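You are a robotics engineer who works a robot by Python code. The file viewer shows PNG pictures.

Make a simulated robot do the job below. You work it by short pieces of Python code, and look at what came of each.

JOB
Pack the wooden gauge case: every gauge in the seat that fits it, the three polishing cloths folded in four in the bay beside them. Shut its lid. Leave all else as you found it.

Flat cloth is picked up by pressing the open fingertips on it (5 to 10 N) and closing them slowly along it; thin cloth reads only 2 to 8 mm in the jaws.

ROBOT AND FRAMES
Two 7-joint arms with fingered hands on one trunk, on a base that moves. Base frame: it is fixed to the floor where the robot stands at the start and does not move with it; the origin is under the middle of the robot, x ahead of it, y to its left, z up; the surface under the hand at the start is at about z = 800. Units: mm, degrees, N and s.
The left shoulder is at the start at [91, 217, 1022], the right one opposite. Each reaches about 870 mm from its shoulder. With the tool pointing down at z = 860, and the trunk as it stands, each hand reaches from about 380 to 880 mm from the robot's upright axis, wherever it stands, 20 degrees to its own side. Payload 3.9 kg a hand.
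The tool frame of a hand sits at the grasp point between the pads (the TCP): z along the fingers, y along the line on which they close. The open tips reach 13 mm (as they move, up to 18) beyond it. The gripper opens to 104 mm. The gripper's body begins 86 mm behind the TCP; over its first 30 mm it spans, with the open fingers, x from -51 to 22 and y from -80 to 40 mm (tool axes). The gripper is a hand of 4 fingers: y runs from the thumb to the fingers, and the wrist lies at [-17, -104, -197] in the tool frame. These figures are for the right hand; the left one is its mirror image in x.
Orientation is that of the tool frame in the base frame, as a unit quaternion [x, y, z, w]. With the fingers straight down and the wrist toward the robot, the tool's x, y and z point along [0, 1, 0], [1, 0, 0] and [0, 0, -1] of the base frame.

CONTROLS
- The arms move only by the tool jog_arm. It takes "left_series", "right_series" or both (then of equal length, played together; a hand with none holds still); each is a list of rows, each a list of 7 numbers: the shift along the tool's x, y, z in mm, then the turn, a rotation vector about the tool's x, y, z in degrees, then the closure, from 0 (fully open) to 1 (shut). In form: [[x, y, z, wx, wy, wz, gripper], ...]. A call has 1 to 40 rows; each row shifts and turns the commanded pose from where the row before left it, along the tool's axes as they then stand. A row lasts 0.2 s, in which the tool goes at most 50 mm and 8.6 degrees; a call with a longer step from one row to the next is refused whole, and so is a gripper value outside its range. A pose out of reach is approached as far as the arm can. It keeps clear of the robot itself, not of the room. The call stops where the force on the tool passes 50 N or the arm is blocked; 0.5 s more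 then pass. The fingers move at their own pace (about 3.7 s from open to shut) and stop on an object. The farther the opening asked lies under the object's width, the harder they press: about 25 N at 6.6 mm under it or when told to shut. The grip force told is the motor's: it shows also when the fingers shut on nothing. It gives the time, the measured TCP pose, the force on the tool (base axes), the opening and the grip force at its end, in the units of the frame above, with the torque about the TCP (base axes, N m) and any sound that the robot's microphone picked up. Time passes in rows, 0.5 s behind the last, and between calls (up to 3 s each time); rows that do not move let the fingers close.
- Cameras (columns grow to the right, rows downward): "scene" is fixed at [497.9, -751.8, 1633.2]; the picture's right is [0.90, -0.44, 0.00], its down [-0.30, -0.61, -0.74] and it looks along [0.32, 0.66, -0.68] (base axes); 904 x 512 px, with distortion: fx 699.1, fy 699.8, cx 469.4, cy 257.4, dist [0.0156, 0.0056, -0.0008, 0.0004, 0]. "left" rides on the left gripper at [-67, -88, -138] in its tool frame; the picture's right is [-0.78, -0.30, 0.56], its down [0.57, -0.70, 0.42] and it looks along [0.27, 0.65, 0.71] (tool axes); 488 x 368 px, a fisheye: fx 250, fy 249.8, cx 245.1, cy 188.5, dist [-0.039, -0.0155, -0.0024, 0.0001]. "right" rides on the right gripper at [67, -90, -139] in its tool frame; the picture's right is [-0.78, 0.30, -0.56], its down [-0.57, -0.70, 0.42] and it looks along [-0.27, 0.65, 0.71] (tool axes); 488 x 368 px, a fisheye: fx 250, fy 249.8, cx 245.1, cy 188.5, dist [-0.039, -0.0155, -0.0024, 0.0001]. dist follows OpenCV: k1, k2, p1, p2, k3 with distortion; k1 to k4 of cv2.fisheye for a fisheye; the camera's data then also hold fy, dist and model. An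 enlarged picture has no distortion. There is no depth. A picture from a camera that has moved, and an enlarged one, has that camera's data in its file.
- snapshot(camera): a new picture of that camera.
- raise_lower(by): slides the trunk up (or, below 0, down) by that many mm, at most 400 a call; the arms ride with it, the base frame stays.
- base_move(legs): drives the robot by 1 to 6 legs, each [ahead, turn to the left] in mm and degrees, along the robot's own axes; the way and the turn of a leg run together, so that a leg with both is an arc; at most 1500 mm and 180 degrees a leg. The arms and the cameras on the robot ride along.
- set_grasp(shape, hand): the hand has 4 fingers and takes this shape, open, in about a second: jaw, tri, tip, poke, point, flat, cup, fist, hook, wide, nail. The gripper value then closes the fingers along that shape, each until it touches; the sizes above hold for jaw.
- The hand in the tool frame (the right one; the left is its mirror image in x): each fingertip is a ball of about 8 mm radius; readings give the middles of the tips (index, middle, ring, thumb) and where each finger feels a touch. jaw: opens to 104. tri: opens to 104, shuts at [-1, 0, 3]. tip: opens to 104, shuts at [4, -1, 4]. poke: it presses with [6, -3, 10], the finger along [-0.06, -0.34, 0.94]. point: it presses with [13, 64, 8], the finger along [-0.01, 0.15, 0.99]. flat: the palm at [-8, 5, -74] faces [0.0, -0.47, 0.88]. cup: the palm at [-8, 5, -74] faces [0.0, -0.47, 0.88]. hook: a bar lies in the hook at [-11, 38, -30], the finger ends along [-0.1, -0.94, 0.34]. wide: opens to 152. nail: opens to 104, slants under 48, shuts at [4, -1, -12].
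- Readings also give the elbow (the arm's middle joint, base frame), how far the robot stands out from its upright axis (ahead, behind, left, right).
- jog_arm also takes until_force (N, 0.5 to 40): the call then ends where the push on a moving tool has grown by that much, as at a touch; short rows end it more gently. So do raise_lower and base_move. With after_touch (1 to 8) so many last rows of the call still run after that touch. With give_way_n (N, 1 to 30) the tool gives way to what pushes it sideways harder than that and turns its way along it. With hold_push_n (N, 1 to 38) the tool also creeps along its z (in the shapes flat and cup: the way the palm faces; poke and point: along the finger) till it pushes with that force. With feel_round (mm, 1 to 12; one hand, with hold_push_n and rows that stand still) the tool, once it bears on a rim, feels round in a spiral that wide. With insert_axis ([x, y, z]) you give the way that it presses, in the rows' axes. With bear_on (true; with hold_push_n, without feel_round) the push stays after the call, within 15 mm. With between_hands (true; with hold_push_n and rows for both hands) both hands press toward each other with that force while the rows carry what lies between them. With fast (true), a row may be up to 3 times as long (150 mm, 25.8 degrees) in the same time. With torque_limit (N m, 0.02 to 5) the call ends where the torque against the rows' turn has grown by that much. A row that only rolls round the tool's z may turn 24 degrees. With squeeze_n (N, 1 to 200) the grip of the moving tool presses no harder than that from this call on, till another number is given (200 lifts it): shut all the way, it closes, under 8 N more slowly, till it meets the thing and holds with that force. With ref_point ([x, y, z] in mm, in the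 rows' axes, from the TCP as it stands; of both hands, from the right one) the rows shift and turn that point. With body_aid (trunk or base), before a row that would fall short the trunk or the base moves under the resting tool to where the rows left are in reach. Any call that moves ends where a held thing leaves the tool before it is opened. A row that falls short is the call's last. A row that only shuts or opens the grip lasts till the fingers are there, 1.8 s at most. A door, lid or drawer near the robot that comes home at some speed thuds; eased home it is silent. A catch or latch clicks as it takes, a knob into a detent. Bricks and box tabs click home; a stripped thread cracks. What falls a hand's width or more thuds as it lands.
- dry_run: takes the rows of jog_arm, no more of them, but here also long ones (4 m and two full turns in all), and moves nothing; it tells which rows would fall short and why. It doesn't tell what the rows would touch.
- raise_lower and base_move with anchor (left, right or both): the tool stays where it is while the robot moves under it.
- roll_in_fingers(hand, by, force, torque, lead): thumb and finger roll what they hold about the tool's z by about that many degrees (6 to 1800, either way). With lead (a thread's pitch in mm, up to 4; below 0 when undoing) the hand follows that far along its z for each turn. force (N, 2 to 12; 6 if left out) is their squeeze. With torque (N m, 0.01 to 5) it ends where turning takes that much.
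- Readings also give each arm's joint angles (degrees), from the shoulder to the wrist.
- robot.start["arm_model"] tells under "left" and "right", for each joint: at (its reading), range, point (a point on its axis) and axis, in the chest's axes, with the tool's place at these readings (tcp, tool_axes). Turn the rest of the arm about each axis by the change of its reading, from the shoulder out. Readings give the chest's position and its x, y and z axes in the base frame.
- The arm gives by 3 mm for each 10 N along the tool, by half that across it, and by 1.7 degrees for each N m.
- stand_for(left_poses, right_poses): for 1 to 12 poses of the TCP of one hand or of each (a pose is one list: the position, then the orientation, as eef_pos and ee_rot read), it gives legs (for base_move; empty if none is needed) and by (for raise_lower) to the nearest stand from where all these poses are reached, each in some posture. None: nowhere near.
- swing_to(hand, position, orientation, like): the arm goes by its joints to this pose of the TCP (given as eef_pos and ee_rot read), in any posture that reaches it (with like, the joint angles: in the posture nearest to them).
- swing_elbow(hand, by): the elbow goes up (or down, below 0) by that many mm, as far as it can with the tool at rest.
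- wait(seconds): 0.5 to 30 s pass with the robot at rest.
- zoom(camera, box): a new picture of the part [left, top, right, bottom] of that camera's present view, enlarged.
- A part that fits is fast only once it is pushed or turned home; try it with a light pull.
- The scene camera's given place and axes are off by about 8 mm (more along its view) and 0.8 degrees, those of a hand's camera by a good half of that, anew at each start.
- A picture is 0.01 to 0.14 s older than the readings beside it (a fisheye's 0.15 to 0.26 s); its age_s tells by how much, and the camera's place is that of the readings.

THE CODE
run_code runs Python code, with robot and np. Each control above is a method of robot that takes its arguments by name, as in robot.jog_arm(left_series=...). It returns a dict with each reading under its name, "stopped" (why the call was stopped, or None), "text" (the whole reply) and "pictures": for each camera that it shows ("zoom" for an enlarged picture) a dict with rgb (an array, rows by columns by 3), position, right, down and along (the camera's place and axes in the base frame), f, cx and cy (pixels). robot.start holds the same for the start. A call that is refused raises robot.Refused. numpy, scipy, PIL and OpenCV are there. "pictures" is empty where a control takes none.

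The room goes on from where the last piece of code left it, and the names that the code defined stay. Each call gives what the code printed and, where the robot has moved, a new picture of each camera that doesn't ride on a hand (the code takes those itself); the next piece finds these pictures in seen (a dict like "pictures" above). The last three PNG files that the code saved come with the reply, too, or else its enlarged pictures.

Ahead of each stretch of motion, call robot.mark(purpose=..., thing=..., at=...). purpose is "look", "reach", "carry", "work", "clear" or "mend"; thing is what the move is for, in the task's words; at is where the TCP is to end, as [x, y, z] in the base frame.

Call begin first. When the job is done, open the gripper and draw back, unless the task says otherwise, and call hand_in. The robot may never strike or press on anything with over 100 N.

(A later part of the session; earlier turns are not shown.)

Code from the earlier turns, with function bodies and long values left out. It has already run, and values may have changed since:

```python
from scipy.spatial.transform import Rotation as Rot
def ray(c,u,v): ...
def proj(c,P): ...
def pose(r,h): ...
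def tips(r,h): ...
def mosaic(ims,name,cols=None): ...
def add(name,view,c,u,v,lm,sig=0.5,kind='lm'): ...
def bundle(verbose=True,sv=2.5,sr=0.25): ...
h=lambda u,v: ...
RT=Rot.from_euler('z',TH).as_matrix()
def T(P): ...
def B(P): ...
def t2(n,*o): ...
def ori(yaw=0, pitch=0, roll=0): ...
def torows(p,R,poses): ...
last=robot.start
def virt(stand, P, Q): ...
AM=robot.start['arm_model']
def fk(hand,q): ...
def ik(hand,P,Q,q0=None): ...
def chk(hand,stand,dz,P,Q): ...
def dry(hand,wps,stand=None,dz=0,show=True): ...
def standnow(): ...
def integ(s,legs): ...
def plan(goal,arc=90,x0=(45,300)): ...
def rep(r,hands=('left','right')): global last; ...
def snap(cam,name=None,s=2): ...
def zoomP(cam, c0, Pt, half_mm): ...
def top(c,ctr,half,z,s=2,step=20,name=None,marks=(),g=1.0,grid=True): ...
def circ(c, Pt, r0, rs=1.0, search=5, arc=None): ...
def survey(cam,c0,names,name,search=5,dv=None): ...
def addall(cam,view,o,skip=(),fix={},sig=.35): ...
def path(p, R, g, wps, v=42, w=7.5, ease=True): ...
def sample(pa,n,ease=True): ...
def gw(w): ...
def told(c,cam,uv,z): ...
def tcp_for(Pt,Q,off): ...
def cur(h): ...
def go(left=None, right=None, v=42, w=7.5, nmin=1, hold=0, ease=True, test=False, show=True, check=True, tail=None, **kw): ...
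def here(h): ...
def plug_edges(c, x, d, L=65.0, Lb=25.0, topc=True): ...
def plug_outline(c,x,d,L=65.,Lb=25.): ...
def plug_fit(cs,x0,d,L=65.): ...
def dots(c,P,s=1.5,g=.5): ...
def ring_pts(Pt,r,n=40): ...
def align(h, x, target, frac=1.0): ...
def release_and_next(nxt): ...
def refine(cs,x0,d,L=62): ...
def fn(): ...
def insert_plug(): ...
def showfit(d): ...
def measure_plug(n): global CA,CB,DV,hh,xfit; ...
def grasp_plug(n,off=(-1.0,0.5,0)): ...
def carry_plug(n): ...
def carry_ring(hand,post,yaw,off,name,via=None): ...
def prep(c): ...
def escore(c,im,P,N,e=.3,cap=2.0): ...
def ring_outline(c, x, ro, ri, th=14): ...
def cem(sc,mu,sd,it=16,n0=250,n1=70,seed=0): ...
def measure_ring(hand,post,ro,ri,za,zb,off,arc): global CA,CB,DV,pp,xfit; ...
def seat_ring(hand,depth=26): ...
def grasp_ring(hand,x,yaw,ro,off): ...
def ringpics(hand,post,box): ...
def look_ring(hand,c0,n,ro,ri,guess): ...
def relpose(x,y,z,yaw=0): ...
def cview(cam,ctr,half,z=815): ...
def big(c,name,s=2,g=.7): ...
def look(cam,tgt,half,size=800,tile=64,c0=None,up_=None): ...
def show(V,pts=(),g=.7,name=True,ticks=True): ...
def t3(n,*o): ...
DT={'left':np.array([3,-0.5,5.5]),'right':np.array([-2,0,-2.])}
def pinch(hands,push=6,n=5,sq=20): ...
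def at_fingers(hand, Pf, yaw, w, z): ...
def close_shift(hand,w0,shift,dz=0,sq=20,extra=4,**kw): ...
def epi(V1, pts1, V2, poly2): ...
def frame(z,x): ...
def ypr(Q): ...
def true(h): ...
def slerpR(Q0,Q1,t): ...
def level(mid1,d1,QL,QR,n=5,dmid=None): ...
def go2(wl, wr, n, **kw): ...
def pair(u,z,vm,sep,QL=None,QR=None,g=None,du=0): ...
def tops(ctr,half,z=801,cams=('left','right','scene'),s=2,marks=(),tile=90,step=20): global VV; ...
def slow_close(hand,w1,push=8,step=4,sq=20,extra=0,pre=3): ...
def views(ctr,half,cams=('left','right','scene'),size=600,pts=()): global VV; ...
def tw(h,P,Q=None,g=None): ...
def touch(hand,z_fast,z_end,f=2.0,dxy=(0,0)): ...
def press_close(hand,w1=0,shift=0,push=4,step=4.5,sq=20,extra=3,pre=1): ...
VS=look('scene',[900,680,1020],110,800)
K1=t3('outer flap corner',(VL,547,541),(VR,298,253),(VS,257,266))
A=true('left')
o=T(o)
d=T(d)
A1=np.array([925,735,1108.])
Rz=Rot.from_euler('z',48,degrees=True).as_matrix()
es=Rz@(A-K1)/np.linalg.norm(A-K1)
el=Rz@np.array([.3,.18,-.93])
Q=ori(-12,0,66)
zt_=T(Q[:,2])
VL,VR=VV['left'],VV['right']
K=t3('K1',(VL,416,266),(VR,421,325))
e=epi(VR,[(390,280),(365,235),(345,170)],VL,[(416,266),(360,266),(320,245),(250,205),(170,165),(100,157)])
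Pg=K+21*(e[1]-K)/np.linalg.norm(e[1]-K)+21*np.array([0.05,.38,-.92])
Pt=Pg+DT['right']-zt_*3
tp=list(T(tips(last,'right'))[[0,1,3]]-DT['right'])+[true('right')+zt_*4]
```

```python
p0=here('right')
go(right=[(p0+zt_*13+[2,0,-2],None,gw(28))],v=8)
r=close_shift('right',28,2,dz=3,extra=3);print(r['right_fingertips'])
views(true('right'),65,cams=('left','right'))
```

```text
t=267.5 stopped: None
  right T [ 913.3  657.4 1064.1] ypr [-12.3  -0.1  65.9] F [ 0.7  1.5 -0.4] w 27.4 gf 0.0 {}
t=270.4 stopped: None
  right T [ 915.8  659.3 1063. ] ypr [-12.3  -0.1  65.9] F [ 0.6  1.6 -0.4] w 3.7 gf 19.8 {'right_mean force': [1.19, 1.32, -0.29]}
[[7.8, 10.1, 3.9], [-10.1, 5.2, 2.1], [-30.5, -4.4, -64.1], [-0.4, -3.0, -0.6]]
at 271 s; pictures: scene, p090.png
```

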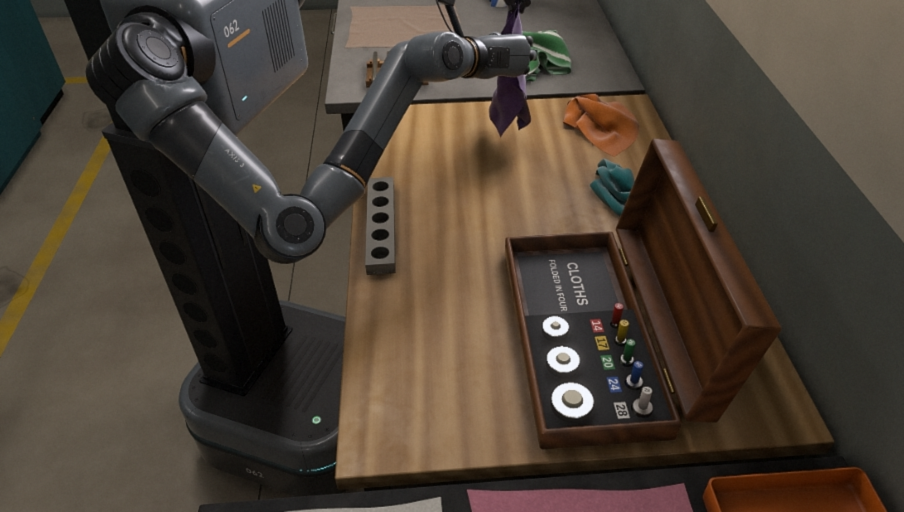

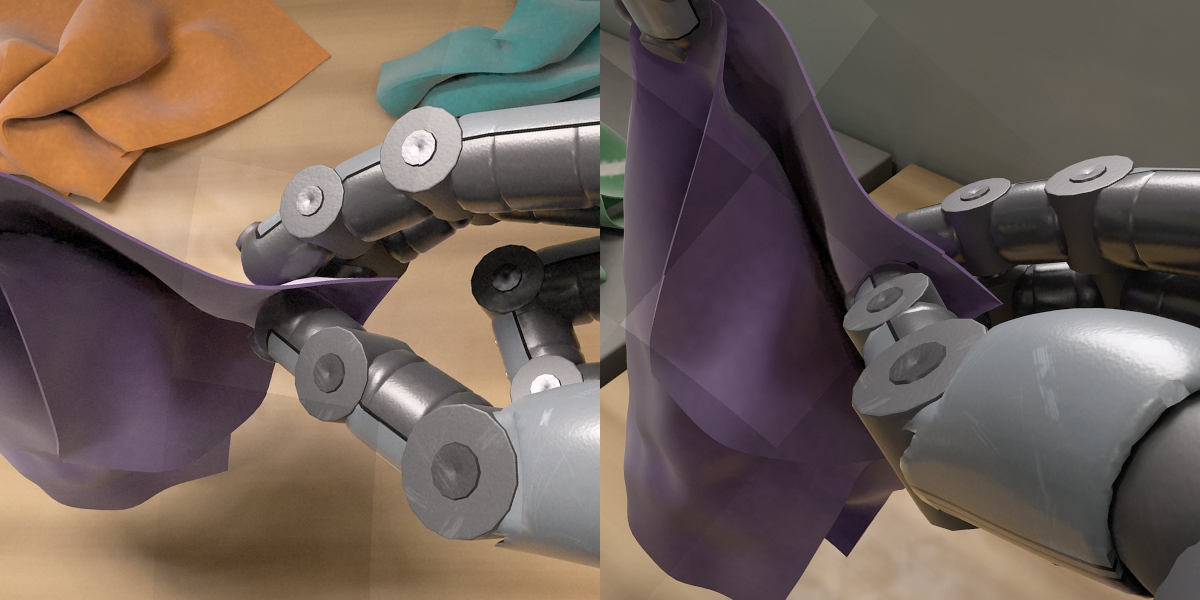

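```python
robot.mark(purpose='mend',thing='purple cloth (hang it from one corner)',at=B([890,640,1160]).tolist())
pl,pr=here('left'),here('right')
go2([(pl+[0,0,35],None,gw(24))],[(pr+[0,-2,45],None,None)],5)
go2([(pl+[0,35,60],None,gw(34)),tw('left',[925,850,1120],ori(15,0,-25),gw(44)),tw('left',[900,850,1030],ori(10,0,-55),gw(44))],
    [(pr+[-4,-8,65],None,None),tw('right',[900,645,1150],ori(0,0,35)),tw('right',[895,640,1160],ori(10,0,5))],15,hold=5)
views([895,660,980],150,size=650)
```

```text
t=272.6 stopped: None
  left T [ 928.2  733.2 1145.2] ypr [23.   0.2  0.3] F [ 0.4  0.1 -0.1] w 22.9 gf 0.0 {}
  right T [ 915.8  657.6 1107.8] ypr [-12.2  -0.2  65.9] F [ 0.6  1.5 -0.5] w 3.3 gf 19.1 {}
['left hand would fall short: row 7, 8, 9, 10, 11, 12, 13, 14, 15 (row 7: joint 2, 4 at its end (1 is at the shoulder); short by 15.0 mm and 4.0 degrees; another posture of the arm reaches the last pose; with body_aid the robot looks for a place from which the rows are in reach)']
Traceback (most recent call last):
  File "code91", line 5, in <module>
    go2([(pl+[0,35,60],None,gw(34)),tw('left',[925,850,1120],ori(15,0,-25),gw(44)),tw('left',[900,850,1030],ori(10,0,-55),gw(44))],
    ~~~^^^^^^^^^^^^^^^^^^^^^^^^^^^^^^^^^^^^^^^^^^^^^^^^^^^^^^^^^^^^^^^^^^^^^^^^^^^^^^^^^^^^^^^^^^^^^^^^^^^^^^^^^^^^^^^^^^^^^^^^^^^^
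  File "code67", line 29, in go2
    raise RuntimeError('out of reach')
RuntimeError: out of reach
at 273 s; pictures: scene
```

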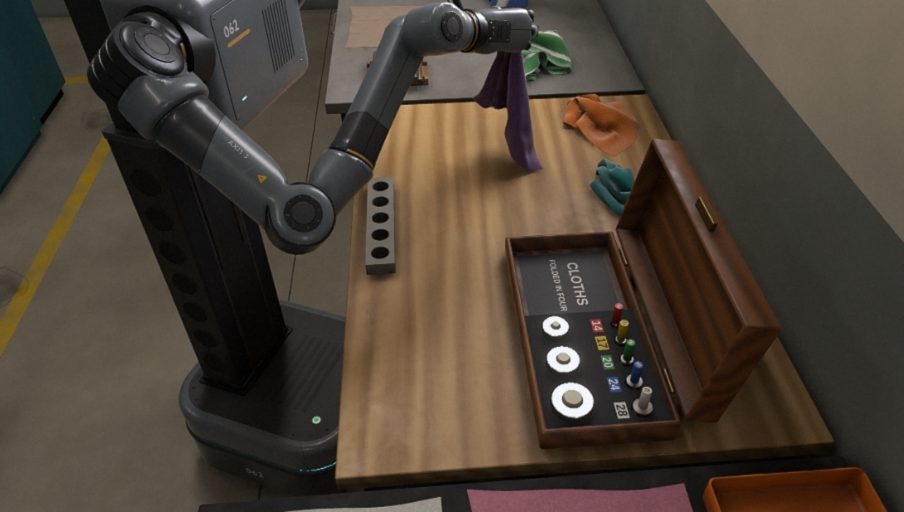

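```python
pl,pr=here('left'),here('right')
wl=[(pl+[10,35,20],ori(15,0,-5),gw(34)),tw('left',[975,830,1110],ori(-10,0,-30),gw(44)),tw('left',[970,850,1020],ori(-15,0,-55),gw(44))]
wr=[(pr+[-2,-8,20],None,None),tw('right',[912,648,1150],ori(0,0,35)),tw('right',[910,645,1160],ori(5,0,5))]
go2(wl,wr,15,hold=5)
views([905,660,980],150,size=650)
```

```text
t=279.7 stopped: None
  left T [ 972.4  848.2 1022.5] ypr [-15.1  -0.2 -54.6] F [ 0.   0.4 -1.2] w 42.9 gf 0.1 {'left_mean force': [0.36, 0.07, -1.4]}
  right T [ 907.6  645.1 1157.8] ypr [ 5.2 -0.1  5. ] F [0.  0.2 0.1] w 3.3 gf 20.4 {'right_mean force': [0.07, 0.22, -0.03]}
at 281 s; pictures: scene, p091.png
```

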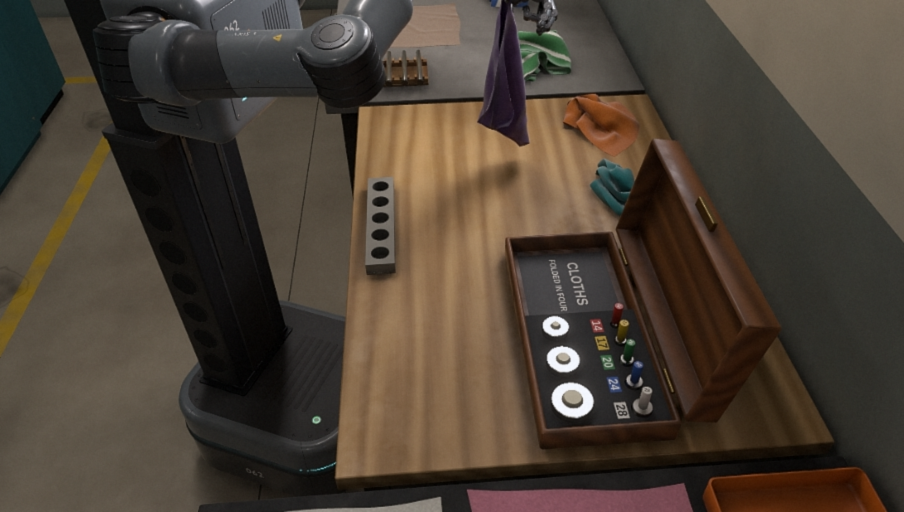

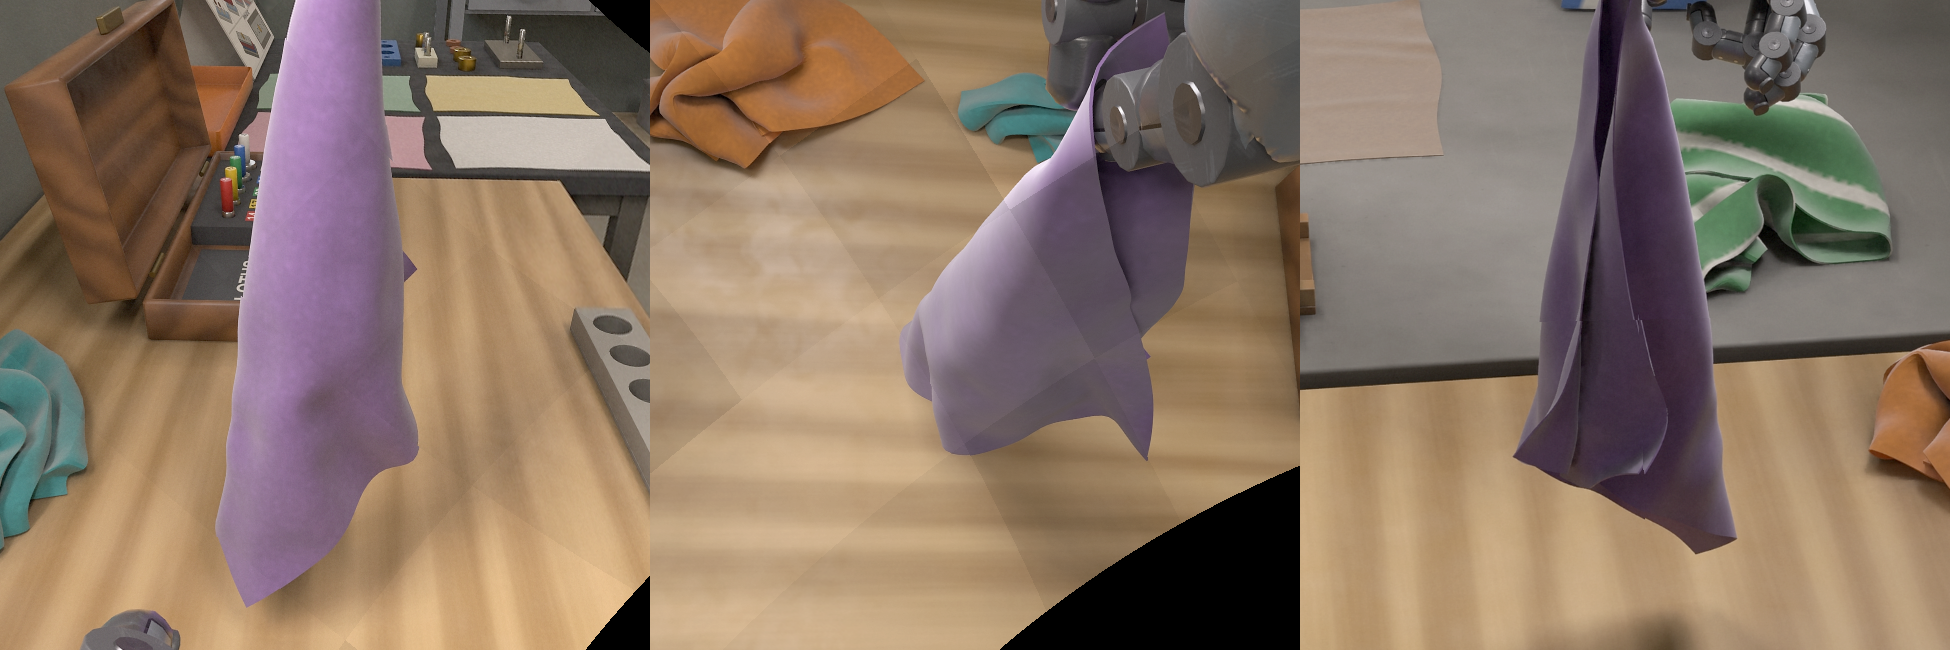

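```python
VL=look('left',[895,640,940],110,800);VR=look('right',[890,630,950],100,800);VS=look('scene',[895,630,960],110,800)
show(VL);show(VR);show(VS)
print([l for l in last['text'].split('\n') if 'allow' in l],last['right_joint angles'])
```

```text
["left joints allow a turn about the tool's z of: [20.0, -160.0]", "right joints allow a turn about the tool's z of: [60.0, -110.0]"] [93.5, 15.6, -54.9, 96.1, 62.1, -89.1, 67.3]
at 283 s; pictures: p092.png, p093.png, p094.png
```

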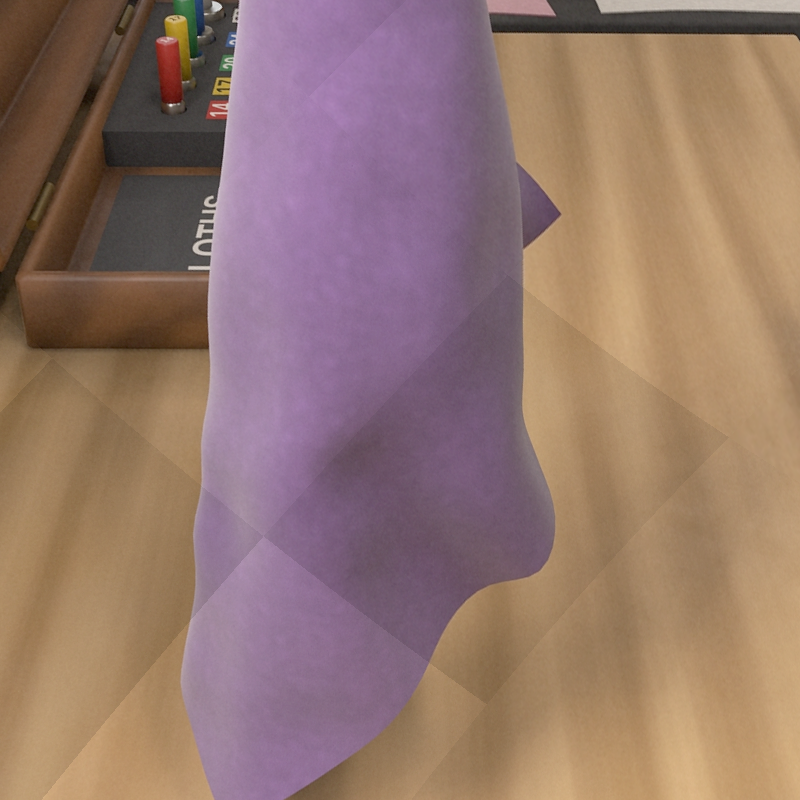

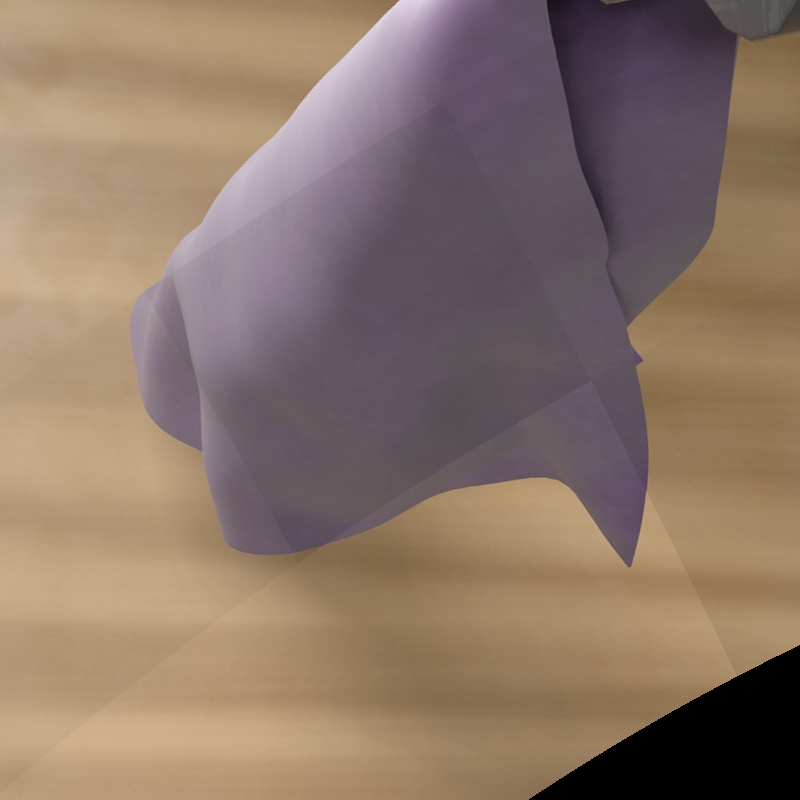

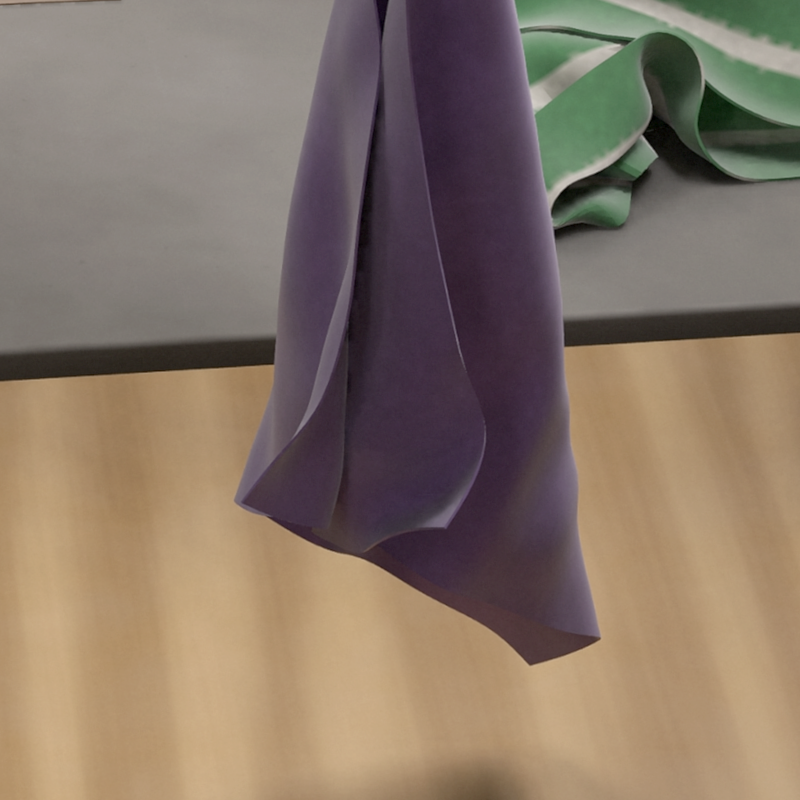

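```python
t3('near corner',(VL,561,214),(VR,630,567),(VS,240,505))
robot.mark(purpose='mend',thing='purple cloth (untwist it)',at=B([960,620,1165]).tolist())
r=go(right=[tw('right',[965,610,1165],ori(-25,42,-12))],v=25,w=7,hold=5)
print([l for l in last['text'].split('\n') if 'allow' in l],last['right_joint angles'])
views([950,615,980],150,size=650)
```

```text
near corner [846.4 575.7 963.2] [0.5 1.6 1.1]
t=286.3 stopped: None
  right T [ 962.5  610.3 1162.8] ypr [-24.3  42.1 -12.1] F [-1.2  0.3  1.1] w 2.6 gf 19.5 {'right_mean force': [-0.94, 0.65, 1.08]}
["right joints allow a turn about the tool's z of: [20.0, -150.0]"] [111.6, 6.2, -87.0, 87.8, 34.4, -105.3, 102.2]
at 288 s; pictures: scene, p095.png
```

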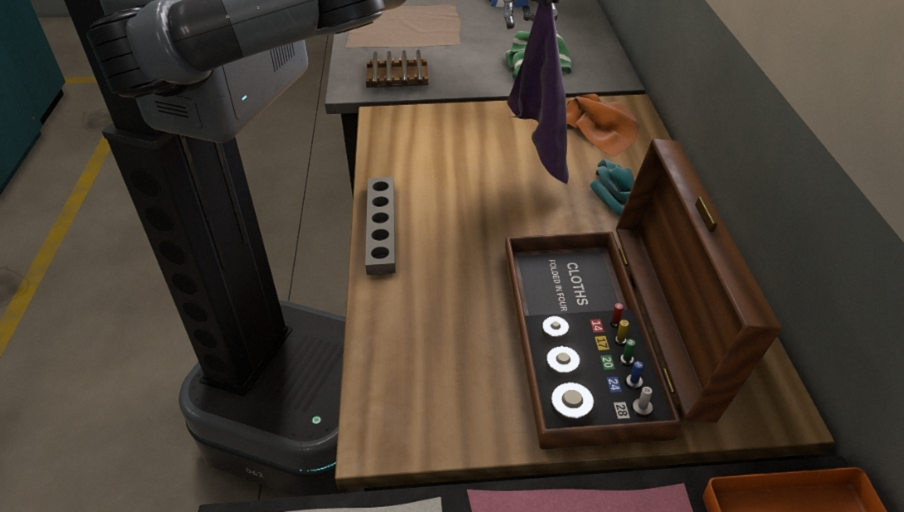

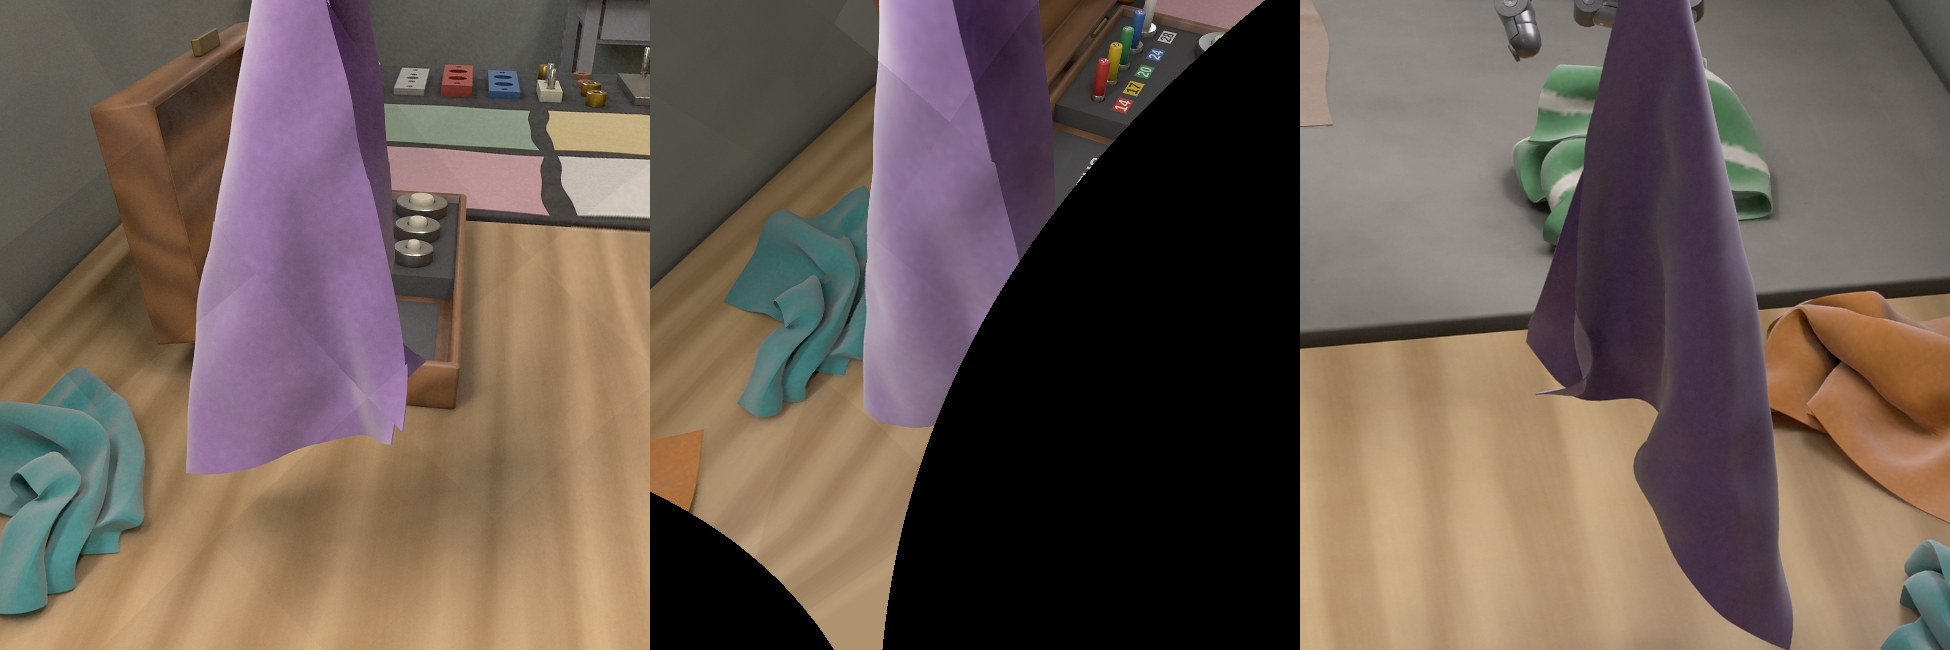

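```python
VL=look('left',[930,650,950],85,800);VS=look('scene',[930,640,950],85,800);VR=look('right',[930,640,980],110,800)
mosaic([show(V,name=False) for V in (VL,VS)],fn(),2);show(VR)
```

```text
at 292 s; pictures: p096.png, p097.png
```

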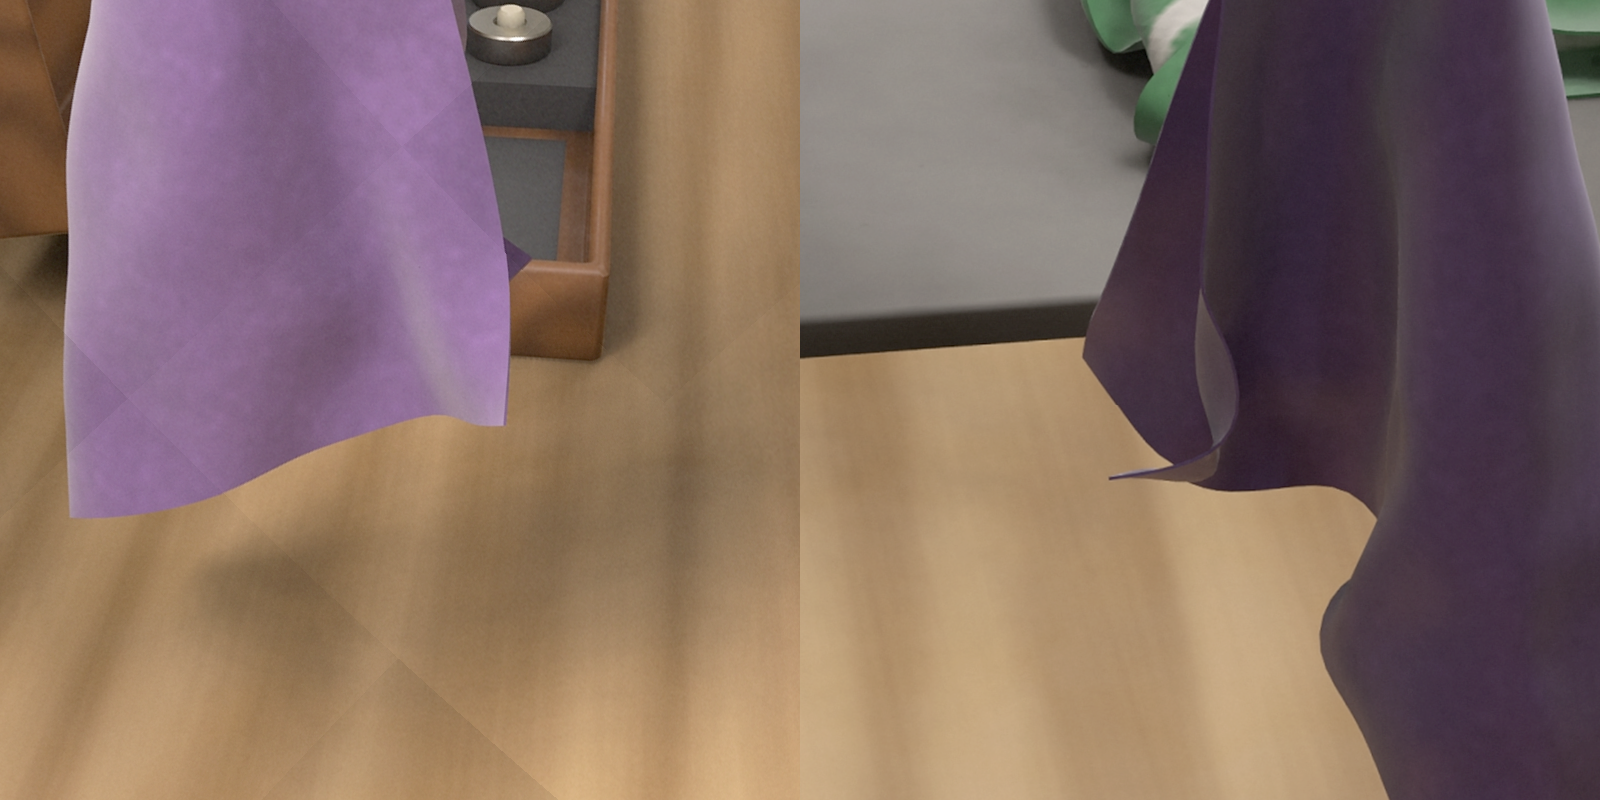

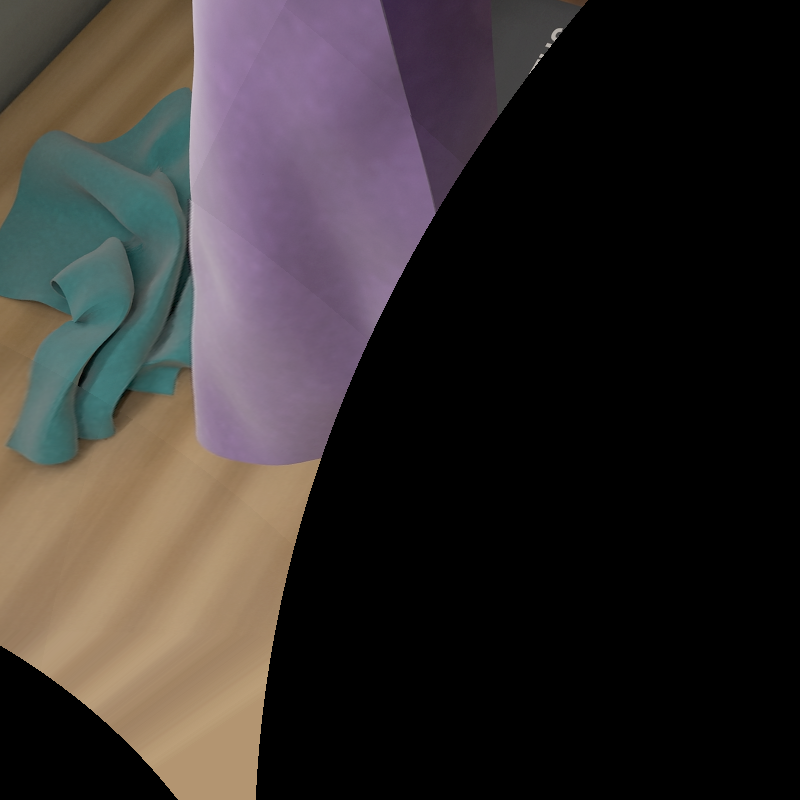

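```python
K=t3('left corner',(VL,505,426),(VS,283,357));Ko=t3('other',(VL,531,260),(VS,309,479))
e=epi(VS,[(295,318),(322,255),(350,170)],VL,[(505,426),(510,330),(508,270),(495,190),(470,80),(453,0)])
e2=epi(VS,[(315,403),(345,440),(372,464)],VL,[(505,426),(470,424),(440,415),(380,427),(310,452),(240,487)])
print(true('right'))
Pg=K+[24,0,12]
for nm,z,x in [('same faces',[.75,-.45,-.5],[-.45,.2,-.87]),('same steep',[.6,-.3,-.75],[-.7,.25,-.65]),('opposite',[.8,-.25,-.55],[.55,-.1,.83]),('opp steep',[.6,-.2,-.78],[.75,-.15,.62])]:
    Q=frame(z,x);print(nm,ypr(Q),chk('left',standnow(),170,Pg,Q)[:3]);go(left=[tw('left',Pg-T(Q[:,2])*60+[0,40,0],Q),tw('left',Pg-T(Q[:,2])*50,Q),tw('left',Pg,Q)],test=True)
```

```text
left corner [907.4 659.1 951.6] [0.4 0.4]
other [904.8 599.8 956.7] [0.2 0.2]
(295, 318) [908.  641.7 971. ] [0. 0.] [509.  301.1]
(322, 255) [912.3 631.3 991.4] [0. 0.] [494.8 189.2]
(350, 170) [ 917.8  628.4 1012.5] [0. 0.] [471.8  87.8]
(315, 403) [913.3 650.1 944.9] [0. 0.] [477.  424.4]
(345, 440) [918.5 641.9 939.9] [0. 0.] [455.7 419.7]
(372, 464) [923.5 636.5 936.7] [0. 0.] [435.5 415.9]
[ 964.5  610.3 1164.8]
same faces [ 60.7  -3.  -60.2] (array([-16.7,   3. , -25.5, 131.9, -53.7, -72.9, 122.9]), np.float64(0.0028040801859583564), np.float64(12.102370309912033))
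13 rows: ['left hand would fall short: row 4, 5, 6, 7, 8, 9, 10, 11, 12 (row 4: joint 2, 5 at its end (1 is at the shoulder); short by 4.0 mm and 1.0 degrees; another posture of the arm reaches the last pose; with body_aid the robot looks for a place from which the rows are in reach)']
same steep [ 67.3  -3.5 -41.7] (array([  31.1,   66.8,  -55.1,  141.5,   15. , -115. ,  172. ]), np.float64(5.444764569711098), np.float64(1.4210854715202004e-14))
14 rows: ['left hand would fall short: row 5, 6, 7, 8, 9, 10, 11, 12, 13 (row 5: joint 2, 4 at its end (1 is at the shoulder); short by 5.0 mm and 3.0 degrees; another posture of the arm reaches the last pose; with body_aid the robot looks for a place from which the rows are in reach)']
opposite [-105.2    3.3   56.7] (array([-15.8, 120.3, -10.9, 125.8, -98.9, -15.7, 131.9]), np.float64(0.003994283358550114), np.float64(18.17011790474679))
20 rows: ['left hand would fall short: row 14, 15, 16, 17 (row 14: joint 2, 4, 5 at its end (1 is at the shoulder); short by 14.0 mm and 8.0 degrees; another posture of the arm reaches the last pose; with body_aid the robot looks for a place from which the rows are in reach)']
opp steep [-104.1    3.5   38.9] (array([ 60.4, 112.1, -91.1, 131.7, -16.3,   7. ,  47. ]), np.float64(0.007099708926210753), np.float64(12.347211068140467))
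19 rows: ['left hand would fall short: row 17 (row 17: the arm would meet the other arm; short by 18.0 mm and 0.0 degrees; another posture of the arm reaches the last pose; with body_aid the robot looks for a place from which the rows are in reach)']
at 294 s; pictures: scene
```

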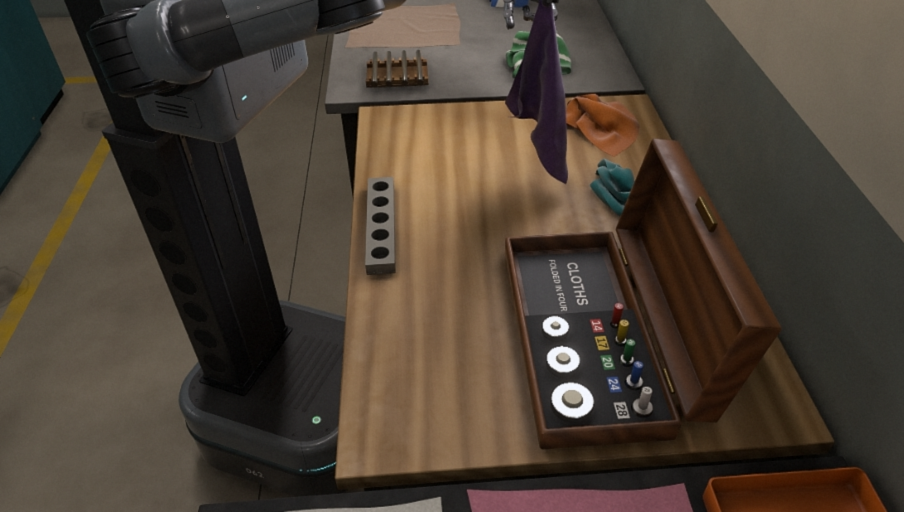

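```python
Pg=np.array([917,635,956.])
for yw in (28,22,15):
    Q=ori(yw,0,-70);zt_=T(Q[:,2])
    if go(left=[tw('left',Pg-zt_*110,Q),tw('left',Pg-zt_*55,Q),tw('left',Pg,Q)],test=True): break
print(yw)
robot.mark(purpose='reach',thing='second corner of the purple cloth',at=B(Pg+DT['left']).tolist())
r=go(left=[tw('left',Pg-zt_*110,Q,gw(34)),tw('left',Pg-zt_*52,Q,gw(30))],v=25,hold=2)
tp=[T(B(Pg)+Q@np.array(t)) for t in ([-9,23,4],[11,23,4],[0,-24,3],[0,0,4])]
views(Pg,65,cams=('left','scene'),pts=tp,size=700)
```

```text
10 rows: ['left hand would fall short: row 3, 4, 5, 6 (row 3: joint 2, 5 at its end (1 is at the shoulder); short by 8.0 mm and 2.0 degrees; another posture of the arm reaches the last pose; with body_aid the robot looks for a place from which the rows are in reach)']
9 rows: ['left hand would fall short: row 3, 4, 5 (row 3: joint 2, 5 at its end (1 is at the shoulder); short by 5.0 mm and 1.0 degrees; another posture of the arm reaches the last pose; with body_aid the robot looks for a place from which the rows are in reach)']
9 rows: ['left hand would fall short: row 4, 6, 8 (row 4: joint 2, 5 at its end (1 is at the shoulder); short by 9.0 mm and 2.0 degrees; another posture of the arm reaches the last pose; with body_aid the robot looks for a place from which the rows are in reach)']
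15
10 rows: ['left hand would fall short: row 6 (row 6: joint 2, 5 at its end (1 is at the shoulder); short by 22.0 mm and 6.0 degrees; another posture of the arm reaches the last pose; with body_aid the robot looks for a place from which the rows are in reach)']
Traceback (most recent call last):
  File "code97", line 8, in <module>
    r=go(left=[tw('left',Pg-zt_*110,Q,gw(34)),tw('left',Pg-zt_*52,Q,gw(30))],v=25,hold=2)
  File "code20", line 27, in go
    if not ok: raise RuntimeError('out of reach')
               ^^^^^^^^^^^^^^^^^^^^^^^^^^^^^^^^^^
RuntimeError: out of reach
at 294 s; pictures: scene
```

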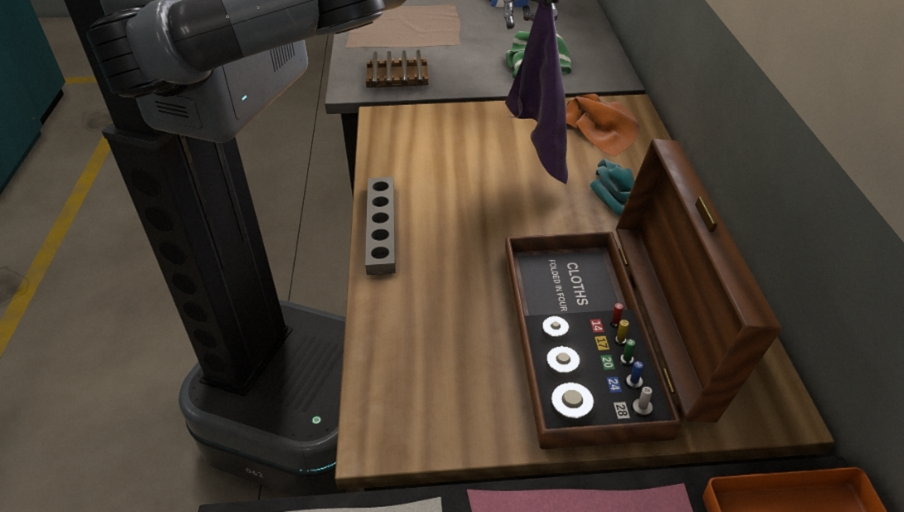

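```python
print(last['left_joint angles'],T(last['left_elbow']),T(last['chest position']))
print(last['right_joint angles'],T(last['right_elbow']))
s0=standnow();dz=last['chest position'][2]-1002.6
Rs=Rot.from_euler('z',s0[2],degrees=True).as_matrix()
for yw in (28,15):
    Q=ori(yw,0,-70);zt_=T(Q[:,2])
    for d in (55,0):
        q,e,m,el=chk('left',s0,dz,Pg-zt_*d,Q);print(yw,d,q,round(e,1),round(m),Rs@el+[s0[0],s0[1],1002.6+dz])
q,e,m,el=chk('left',s0,dz,T(last['left_eef_pos']),pose(last,'left')[1]);print('now',q,e,m,Rs@el+[s0[0],s0[1],1002.6+dz])
```

```text
[99.8, 128.0, -116.4, 105.2, 164.1, -45.2, -15.0] [ 594.2 1073.5 1254.1] [ 378.2  633.1 1173.7]
[111.6, 6.2, -87.0, 87.8, 34.4, -105.3, 102.2] [ 651.9  395.6 1275. ]
28 55 [-40.   41.9 -10.3 142.4 -31.7 -31.6 140.4] 0.0 2 [ 461.6 1036.3 1000.8]
28 0 [-28.3  28.8 -17.7 136.3 -28.4 -35.8 125.3] 0.0 8 [478.1 973.3 938.1]
15 55 [ 116.8  137.  -147.   144.   164.    16.   -11. ] 13.2 0 [ 566.1 1085.2 1201.8]
15 0 [-28.4  47.2 -12.9 134.6 -15.8 -23.5 130.1] 0.0 9 [ 523.9 1037.9  990.9]
now [ 117.6  134.2 -128.4  107.9  149.7  -46.5   -5.6] 0.0064381003063592925 12.79707512105864 [ 581.6 1083.4 1217.3]
at 294 s; pictures: none, as the robot has not moved
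```

```python
def nullsweep(hand,sgn,n=60):
    q=np.array(last[hand+'_joint angles'],float);P,Q,_,_=fk(hand,q);rg=np.array(AM[hand]['range']);out=[];prev=None
    for i in range(n):
        p,R,pts,ax=fk(hand,q);J=np.r_[np.cross(ax,p-pts).T/200,ax.T]
        nv=np.linalg.svd(J)[2][-1]
        if prev is None:
            dz=np.cross(ax[:3],pts[3]-pts[:3]).T[2]@nv[:3];nv*=np.sign(dz)*sgn
        else: nv*=np.sign(nv@prev)
        prev=nv;e=np.r_[(P-p)/200,Rot.from_matrix(Q@R.T).as_rotvec()]
        q=q+5*nv+np.degrees(np.linalg.pinv(J)@e)
        out.append((q.copy(),fk(hand,q)[2][3],np.min(np.minimum(q-rg[:,0],rg[:,1]-q))))
    return out
for q,el,m in nullsweep('left',-1,70)[::6]: print(q,Rs@el+[s0[0],s0[1],1002.6+dz],round(m))
```

```text
[ 103.2  128.7 -118.9  105.5  161.9  -45.3  -13.6] [ 595.4 1078.3 1249. ] 2
[ 122.1  135.4 -131.2  107.1  146.6  -47.9   -3.7] [ 581.5 1083.7 1207.1] 12
[ 138.5  145.9 -138.3  108.6  129.   -54.6    6.7] [ 570.3 1078.1 1146.3] 1
[ 153.2  159.2 -140.1  109.3  111.8  -66.4   14.6] [ 570.5 1050.7 1073.8] -12
[ 167.5  173.4 -137.5  109.2   96.3  -81.5   18.3] [ 588.6  997.9 1008.7] -26
[ 182.3  186.4 -131.5  108.3   81.4  -97.4   18. ] [622.9 928.6 969.4] -39
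[ 198.   196.3 -123.   106.8   65.7 -111.9   13.6] [665.5 857.4 963.3] -49
[ 213.9  202.5 -113.3  104.5   48.  -122.9    5.3] [706.7 798.3 986. ] -55
[ 228.8  204.8 -103.3  101.3   28.4 -129.3   -6.4] [ 740.2  757.7 1025.8] -59
[ 242.4  204.4  -93.3   97.5    8.  -131.2  -19.7] [ 765.1  733.9 1073.4] -72
[ 255.1  201.6  -82.8   93.6  -12.5 -129.3  -33.1] [ 782.4  723.9 1125.7] -85
[ 267.5  196.8  -71.6   90.2  -32.7 -123.7  -45.3] [ 792.3  727.1 1182.3] -98
at 294 s; pictures: none, as the robot has not moved
```

```python
import io,contextlib
res=[]
for yw in (30,20,10):
  for rl in (-70,-55):
    for pt in (0,-15):
        Q=ori(yw,pt,rl);zt_=T(Q[:,2]);pre=Pg-zt_*48
        W=[tw('left',[955,745,1000],slerpR(cur('left')[1],Q,.45)),tw('left',pre,Q),tw('left',Pg,Q)]
        f=io.StringIO()
        with contextlib.redirect_stdout(f): ok=go(left=W,test=True,v=25)
        print(yw,rl,pt,ok,'' if ok else f.getvalue()[:150])
```

```text
30 -70 0 False 12 rows: ['left hand would fall short: row 7, 8, 9 (row 7: joint 4, 5 at its end (1 is at the shoulder); short by 3.0 mm and 1.0 degrees; another post
30 -70 -15 False 12 rows: ['left hand would fall short: row 8, 9, 10 (row 8: joint 4, 5 at its end (1 is at the shoulder); short by 27.0 mm and 7.0 degrees; another po
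30 -55 0 False 12 rows: ['left hand would fall short: row 7, 8, 9 (row 7: joint 4, 5 at its end (1 is at the shoulder); short by 14.0 mm and 3.0 degrees; another pos
30 -55 -15 False 12 rows: ['left hand would fall short: row 8, 9, 11 (row 8: joint 4, 5 at its end (1 is at the shoulder); short by 24.0 mm and 6.0 degrees; another po
20 -70 0 False 12 rows: ['left hand would fall short: row 9, 10, 11 (row 9: joint 4, 5 at its end (1 is at the shoulder); short by 23.0 mm and 6.0 degrees; another p
20 -70 -15 False 11 rows: ['left hand would fall short: row 8, 9 (row 8: joint 4, 5 at its end (1 is at the shoulder); short by 22.0 mm and 6.0 degrees; another postur
20 -55 0 False 12 rows: ['left hand would fall short: row 8, 9 (row 8: joint 4, 5 at its end (1 is at the shoulder); short by 25.0 mm and 5.0 degrees; another postur
20 -55 -15 False 11 rows: ['left hand would fall short: row 8, 9, 10 (row 8: joint 4, 5 at its end (1 is at the shoulder); short by 16.0 mm and 4.0 degrees; another po
10 -70 0 False 11 rows: ['left hand would fall short: row 9 (row 9: joint 3, 4 at its end (1 is at the shoulder); short by 17.0 mm and 1.0 degrees; another posture o
10 -70 -15 True 
10 -55 0 False 11 rows: ['left hand would fall short: row 8 (row 8: joint 4, 5 at its end (1 is at the shoulder); short by 18.0 mm and 3.0 degrees; another posture o
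10 -55 -15 False 11 rows: ['left hand would fall short: row 11 (row 11: the arm would meet the other arm; short by 10.0 mm and 0.0 degrees; another posture of the arm
at 294 s; pictures: scene
```

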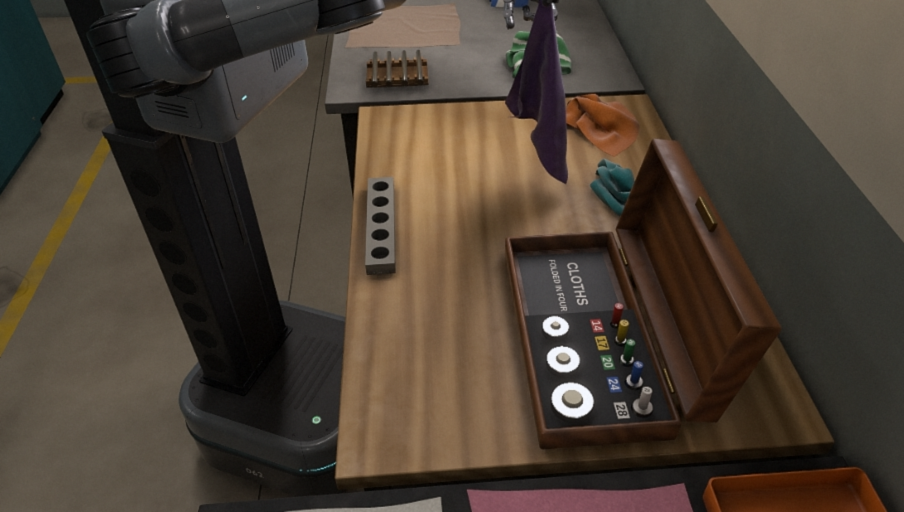

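```python
def chk2(hand,P,Q,q0=None):
    s0=standnow();Rs=RT@Rot.from_euler('z',s0[2],degrees=True).as_matrix();o=np.array(last['chest position'])
    q,e,m,el=ik(hand,Rs.T@(B(P)-o),Rs.T@Q,q0);return q,e,m,T(Rs@el+o)
def fkT(hand,q):
    s0=standnow();Rs=RT@Rot.from_euler('z',s0[2],degrees=True).as_matrix();o=np.array(last['chest position'])
    p,R,pts,_=fk(hand,q);return T(Rs@p+o),T(Rs@pts[3]+o),T(Rs@pts[5]+o)
q0=np.array(last['left_joint angles'])
Q=ori(15,0,-65);Pp=np.array([925,770,990.])
q1,e,m,el=chk2('left',Pp,Q,[-10,50,-20,125,0,-30,110]);print(q1,e,m,el)
for t in np.linspace(0,1,9): print(round(t,2),*fkT('left',q0+(q1-q0)*t))
```

```text
[-56.9  62.6  19.7 135.    2.3  -5.8 131.8] 0.01061218439254738 8.971349812941355 [ 480.8 1094.2 1121.2]
0.0 [ 972.8  848.5 1023.2] [ 594.7 1074.2 1254.3] [ 916.5 1039.6 1123.8]
0.12 [981.4 845.5 971.8] [ 631.7 1060.2 1276.4] [ 944.5  997.7 1130.8]
0.25 [987.7 815.2 921.6] [ 670.3 1047.3 1269.7] [ 962.2  937.2 1106.8]
0.38 [981.6 760.1 877.9] [ 697.3 1041.5 1238.1] [ 957.7  876.9 1066.6]
0.5 [963.4 698.3 855.4] [ 702.  1045.3 1192. ] [ 933.   833.  1030.7]
0.62 [946.4 655.9 864.6] [ 679.2 1057.8 1144.7] [ 898.9  816.5 1012.1]
0.75 [940.8 655.  899.7] [ 629.5 1074.7 1110.2] [ 862.9  831.3 1012.2]
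0.88 [939.2 699.7 945.3] [ 559.6 1089.4 1100.1] [ 823.5  871.8 1027.8]
1.0 [925. 770. 990.] [ 480.8 1094.2 1121.2] [ 776.2  922.  1057.8]
at 294 s; pictures: none, as the robot has not moved
```

```python
for sh in ([20,-50,0],[35,-70,10],[50,-70,20]):
    sh=np.array(sh);Q=ori(24,0,-70);zt_=T(Q[:,2]);P2=Pg+sh
    print(sh)
    go(left=[tw('left',[965,745,1000],slerpR(cur('left')[1],Q,.45)),tw('left',P2-zt_*55,Q),tw('left',P2,Q)],right=[tw('right',true('right')+sh),tw('right',true('right')+sh)],test=True,v=25) if False else None
    go(left=[tw('left',[975,735,1005],slerpR(cur('left')[1],Q,.45)),tw('left',P2-zt_*55,Q),tw('left',P2,Q)],right=[tw('right',true('right')+sh)],test=True,v=25)
```

```text
[ 20 -50   0]
13 rows: ['left hand would fall short: row 9, 10 (row 9: joint 3, 4, 5 at its end (1 is at the shoulder); short by 14.0 mm and 2.0 degrees; another posture of the arm reaches the last pose; with body_aid the robot looks for a place from which the rows are in reach)']
[ 35 -70  10]
13 rows: ['left hand would fall short: row 10, 12 (row 10: joint 3, 4, 5 at its end (1 is at the shoulder); short by 26.0 mm and 5.0 degrees; another posture of the arm reaches the last pose; with body_aid the robot looks for a place from which the rows are in reach)']
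[ 50 -70  20]
13 rows: ['left hand would fall short: row 8, 10, 11, 13 (row 8: joint 5 at its end (1 is at the shoulder); short by 9.0 mm and 2.0 degrees; another posture of the arm reaches the last pose; with body_aid the robot looks for a place from which the rows are in reach)']
at 294 s; pictures: scene
```

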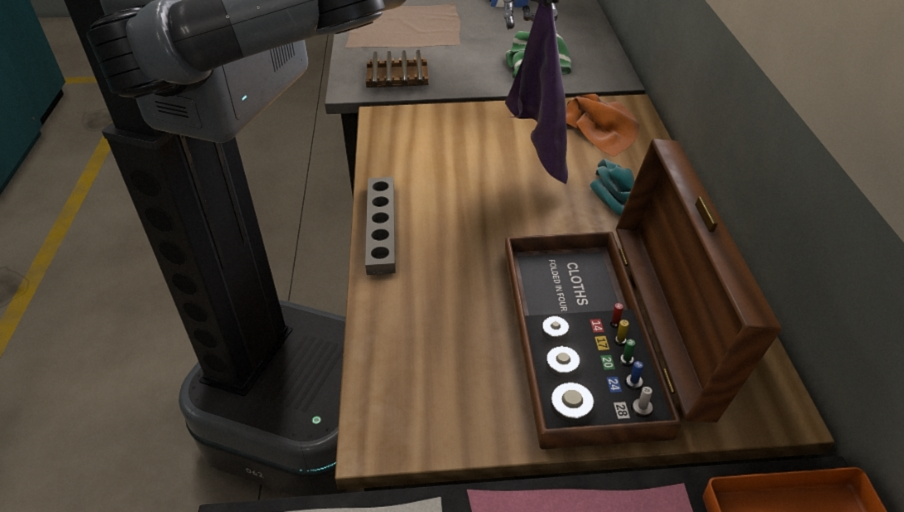

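```python
def family(hand,q,sgn,n=40):
    q=np.array(q,float);P,Q,_,_=fk(hand,q);rg=np.array(AM[hand]['range']);out=[];prev=None
    for i in range(n):
        p,R,pts,ax=fk(hand,q);J=np.r_[np.cross(ax,p-pts).T/200,ax.T];nv=np.linalg.svd(J)[2][-1]
        if prev is None: nv*=np.sign(np.cross(ax[:3],pts[3]-pts[:3]).T[2]@nv[:3])*sgn
        else: nv*=np.sign(nv@prev)
        prev=nv;e=np.r_[(P-p)/200,Rot.from_matrix(Q@R.T).as_rotvec()];q=q+6*nv+np.degrees(np.linalg.pinv(J)@e)
        if np.min(np.minimum(q-rg[:,0],rg[:,1]-q))>6: out.append(q.copy())
    return out
cands=[]
for Pp in ([960,800,1000],[980,830,1020],[1000,860,1000],[950,860,960]):
  for yw,rl in ((0,-45),(10,-60),(-10,-30),(10,-40)):
    Q=ori(yw,0,rl);q1,e,m,el=chk2('left',Pp,Q,[10,40,-40,120,15,-50,90])
    if e>1: continue
    for q in [q1]+family('left',q1,1,20)[::3]+family('left',q1,-1,20)[::3]:
        tr_=np.array([fkT('left',q0+(q-q0)*t)[0] for t in np.linspace(0,1,11)])
        cands.append((min(tr_[0,2],tr_[-1,2])-tr_[:,2].min(),tr_[:,1].min(),Pp,yw,rl,q,fkT('left',q)[1]))
ok=[c for c in cands if c[0]<50 and c[1]>740]
ok.sort(key=lambda c:c[6][2])
for c in ok[:12]: print(round(c[0]),round(c[1]),c[2:5],c[5],c[6])
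print(len(cands),len(ok))
```

```text
158 0
at 294 s; pictures: none, as the robot has not moved
```

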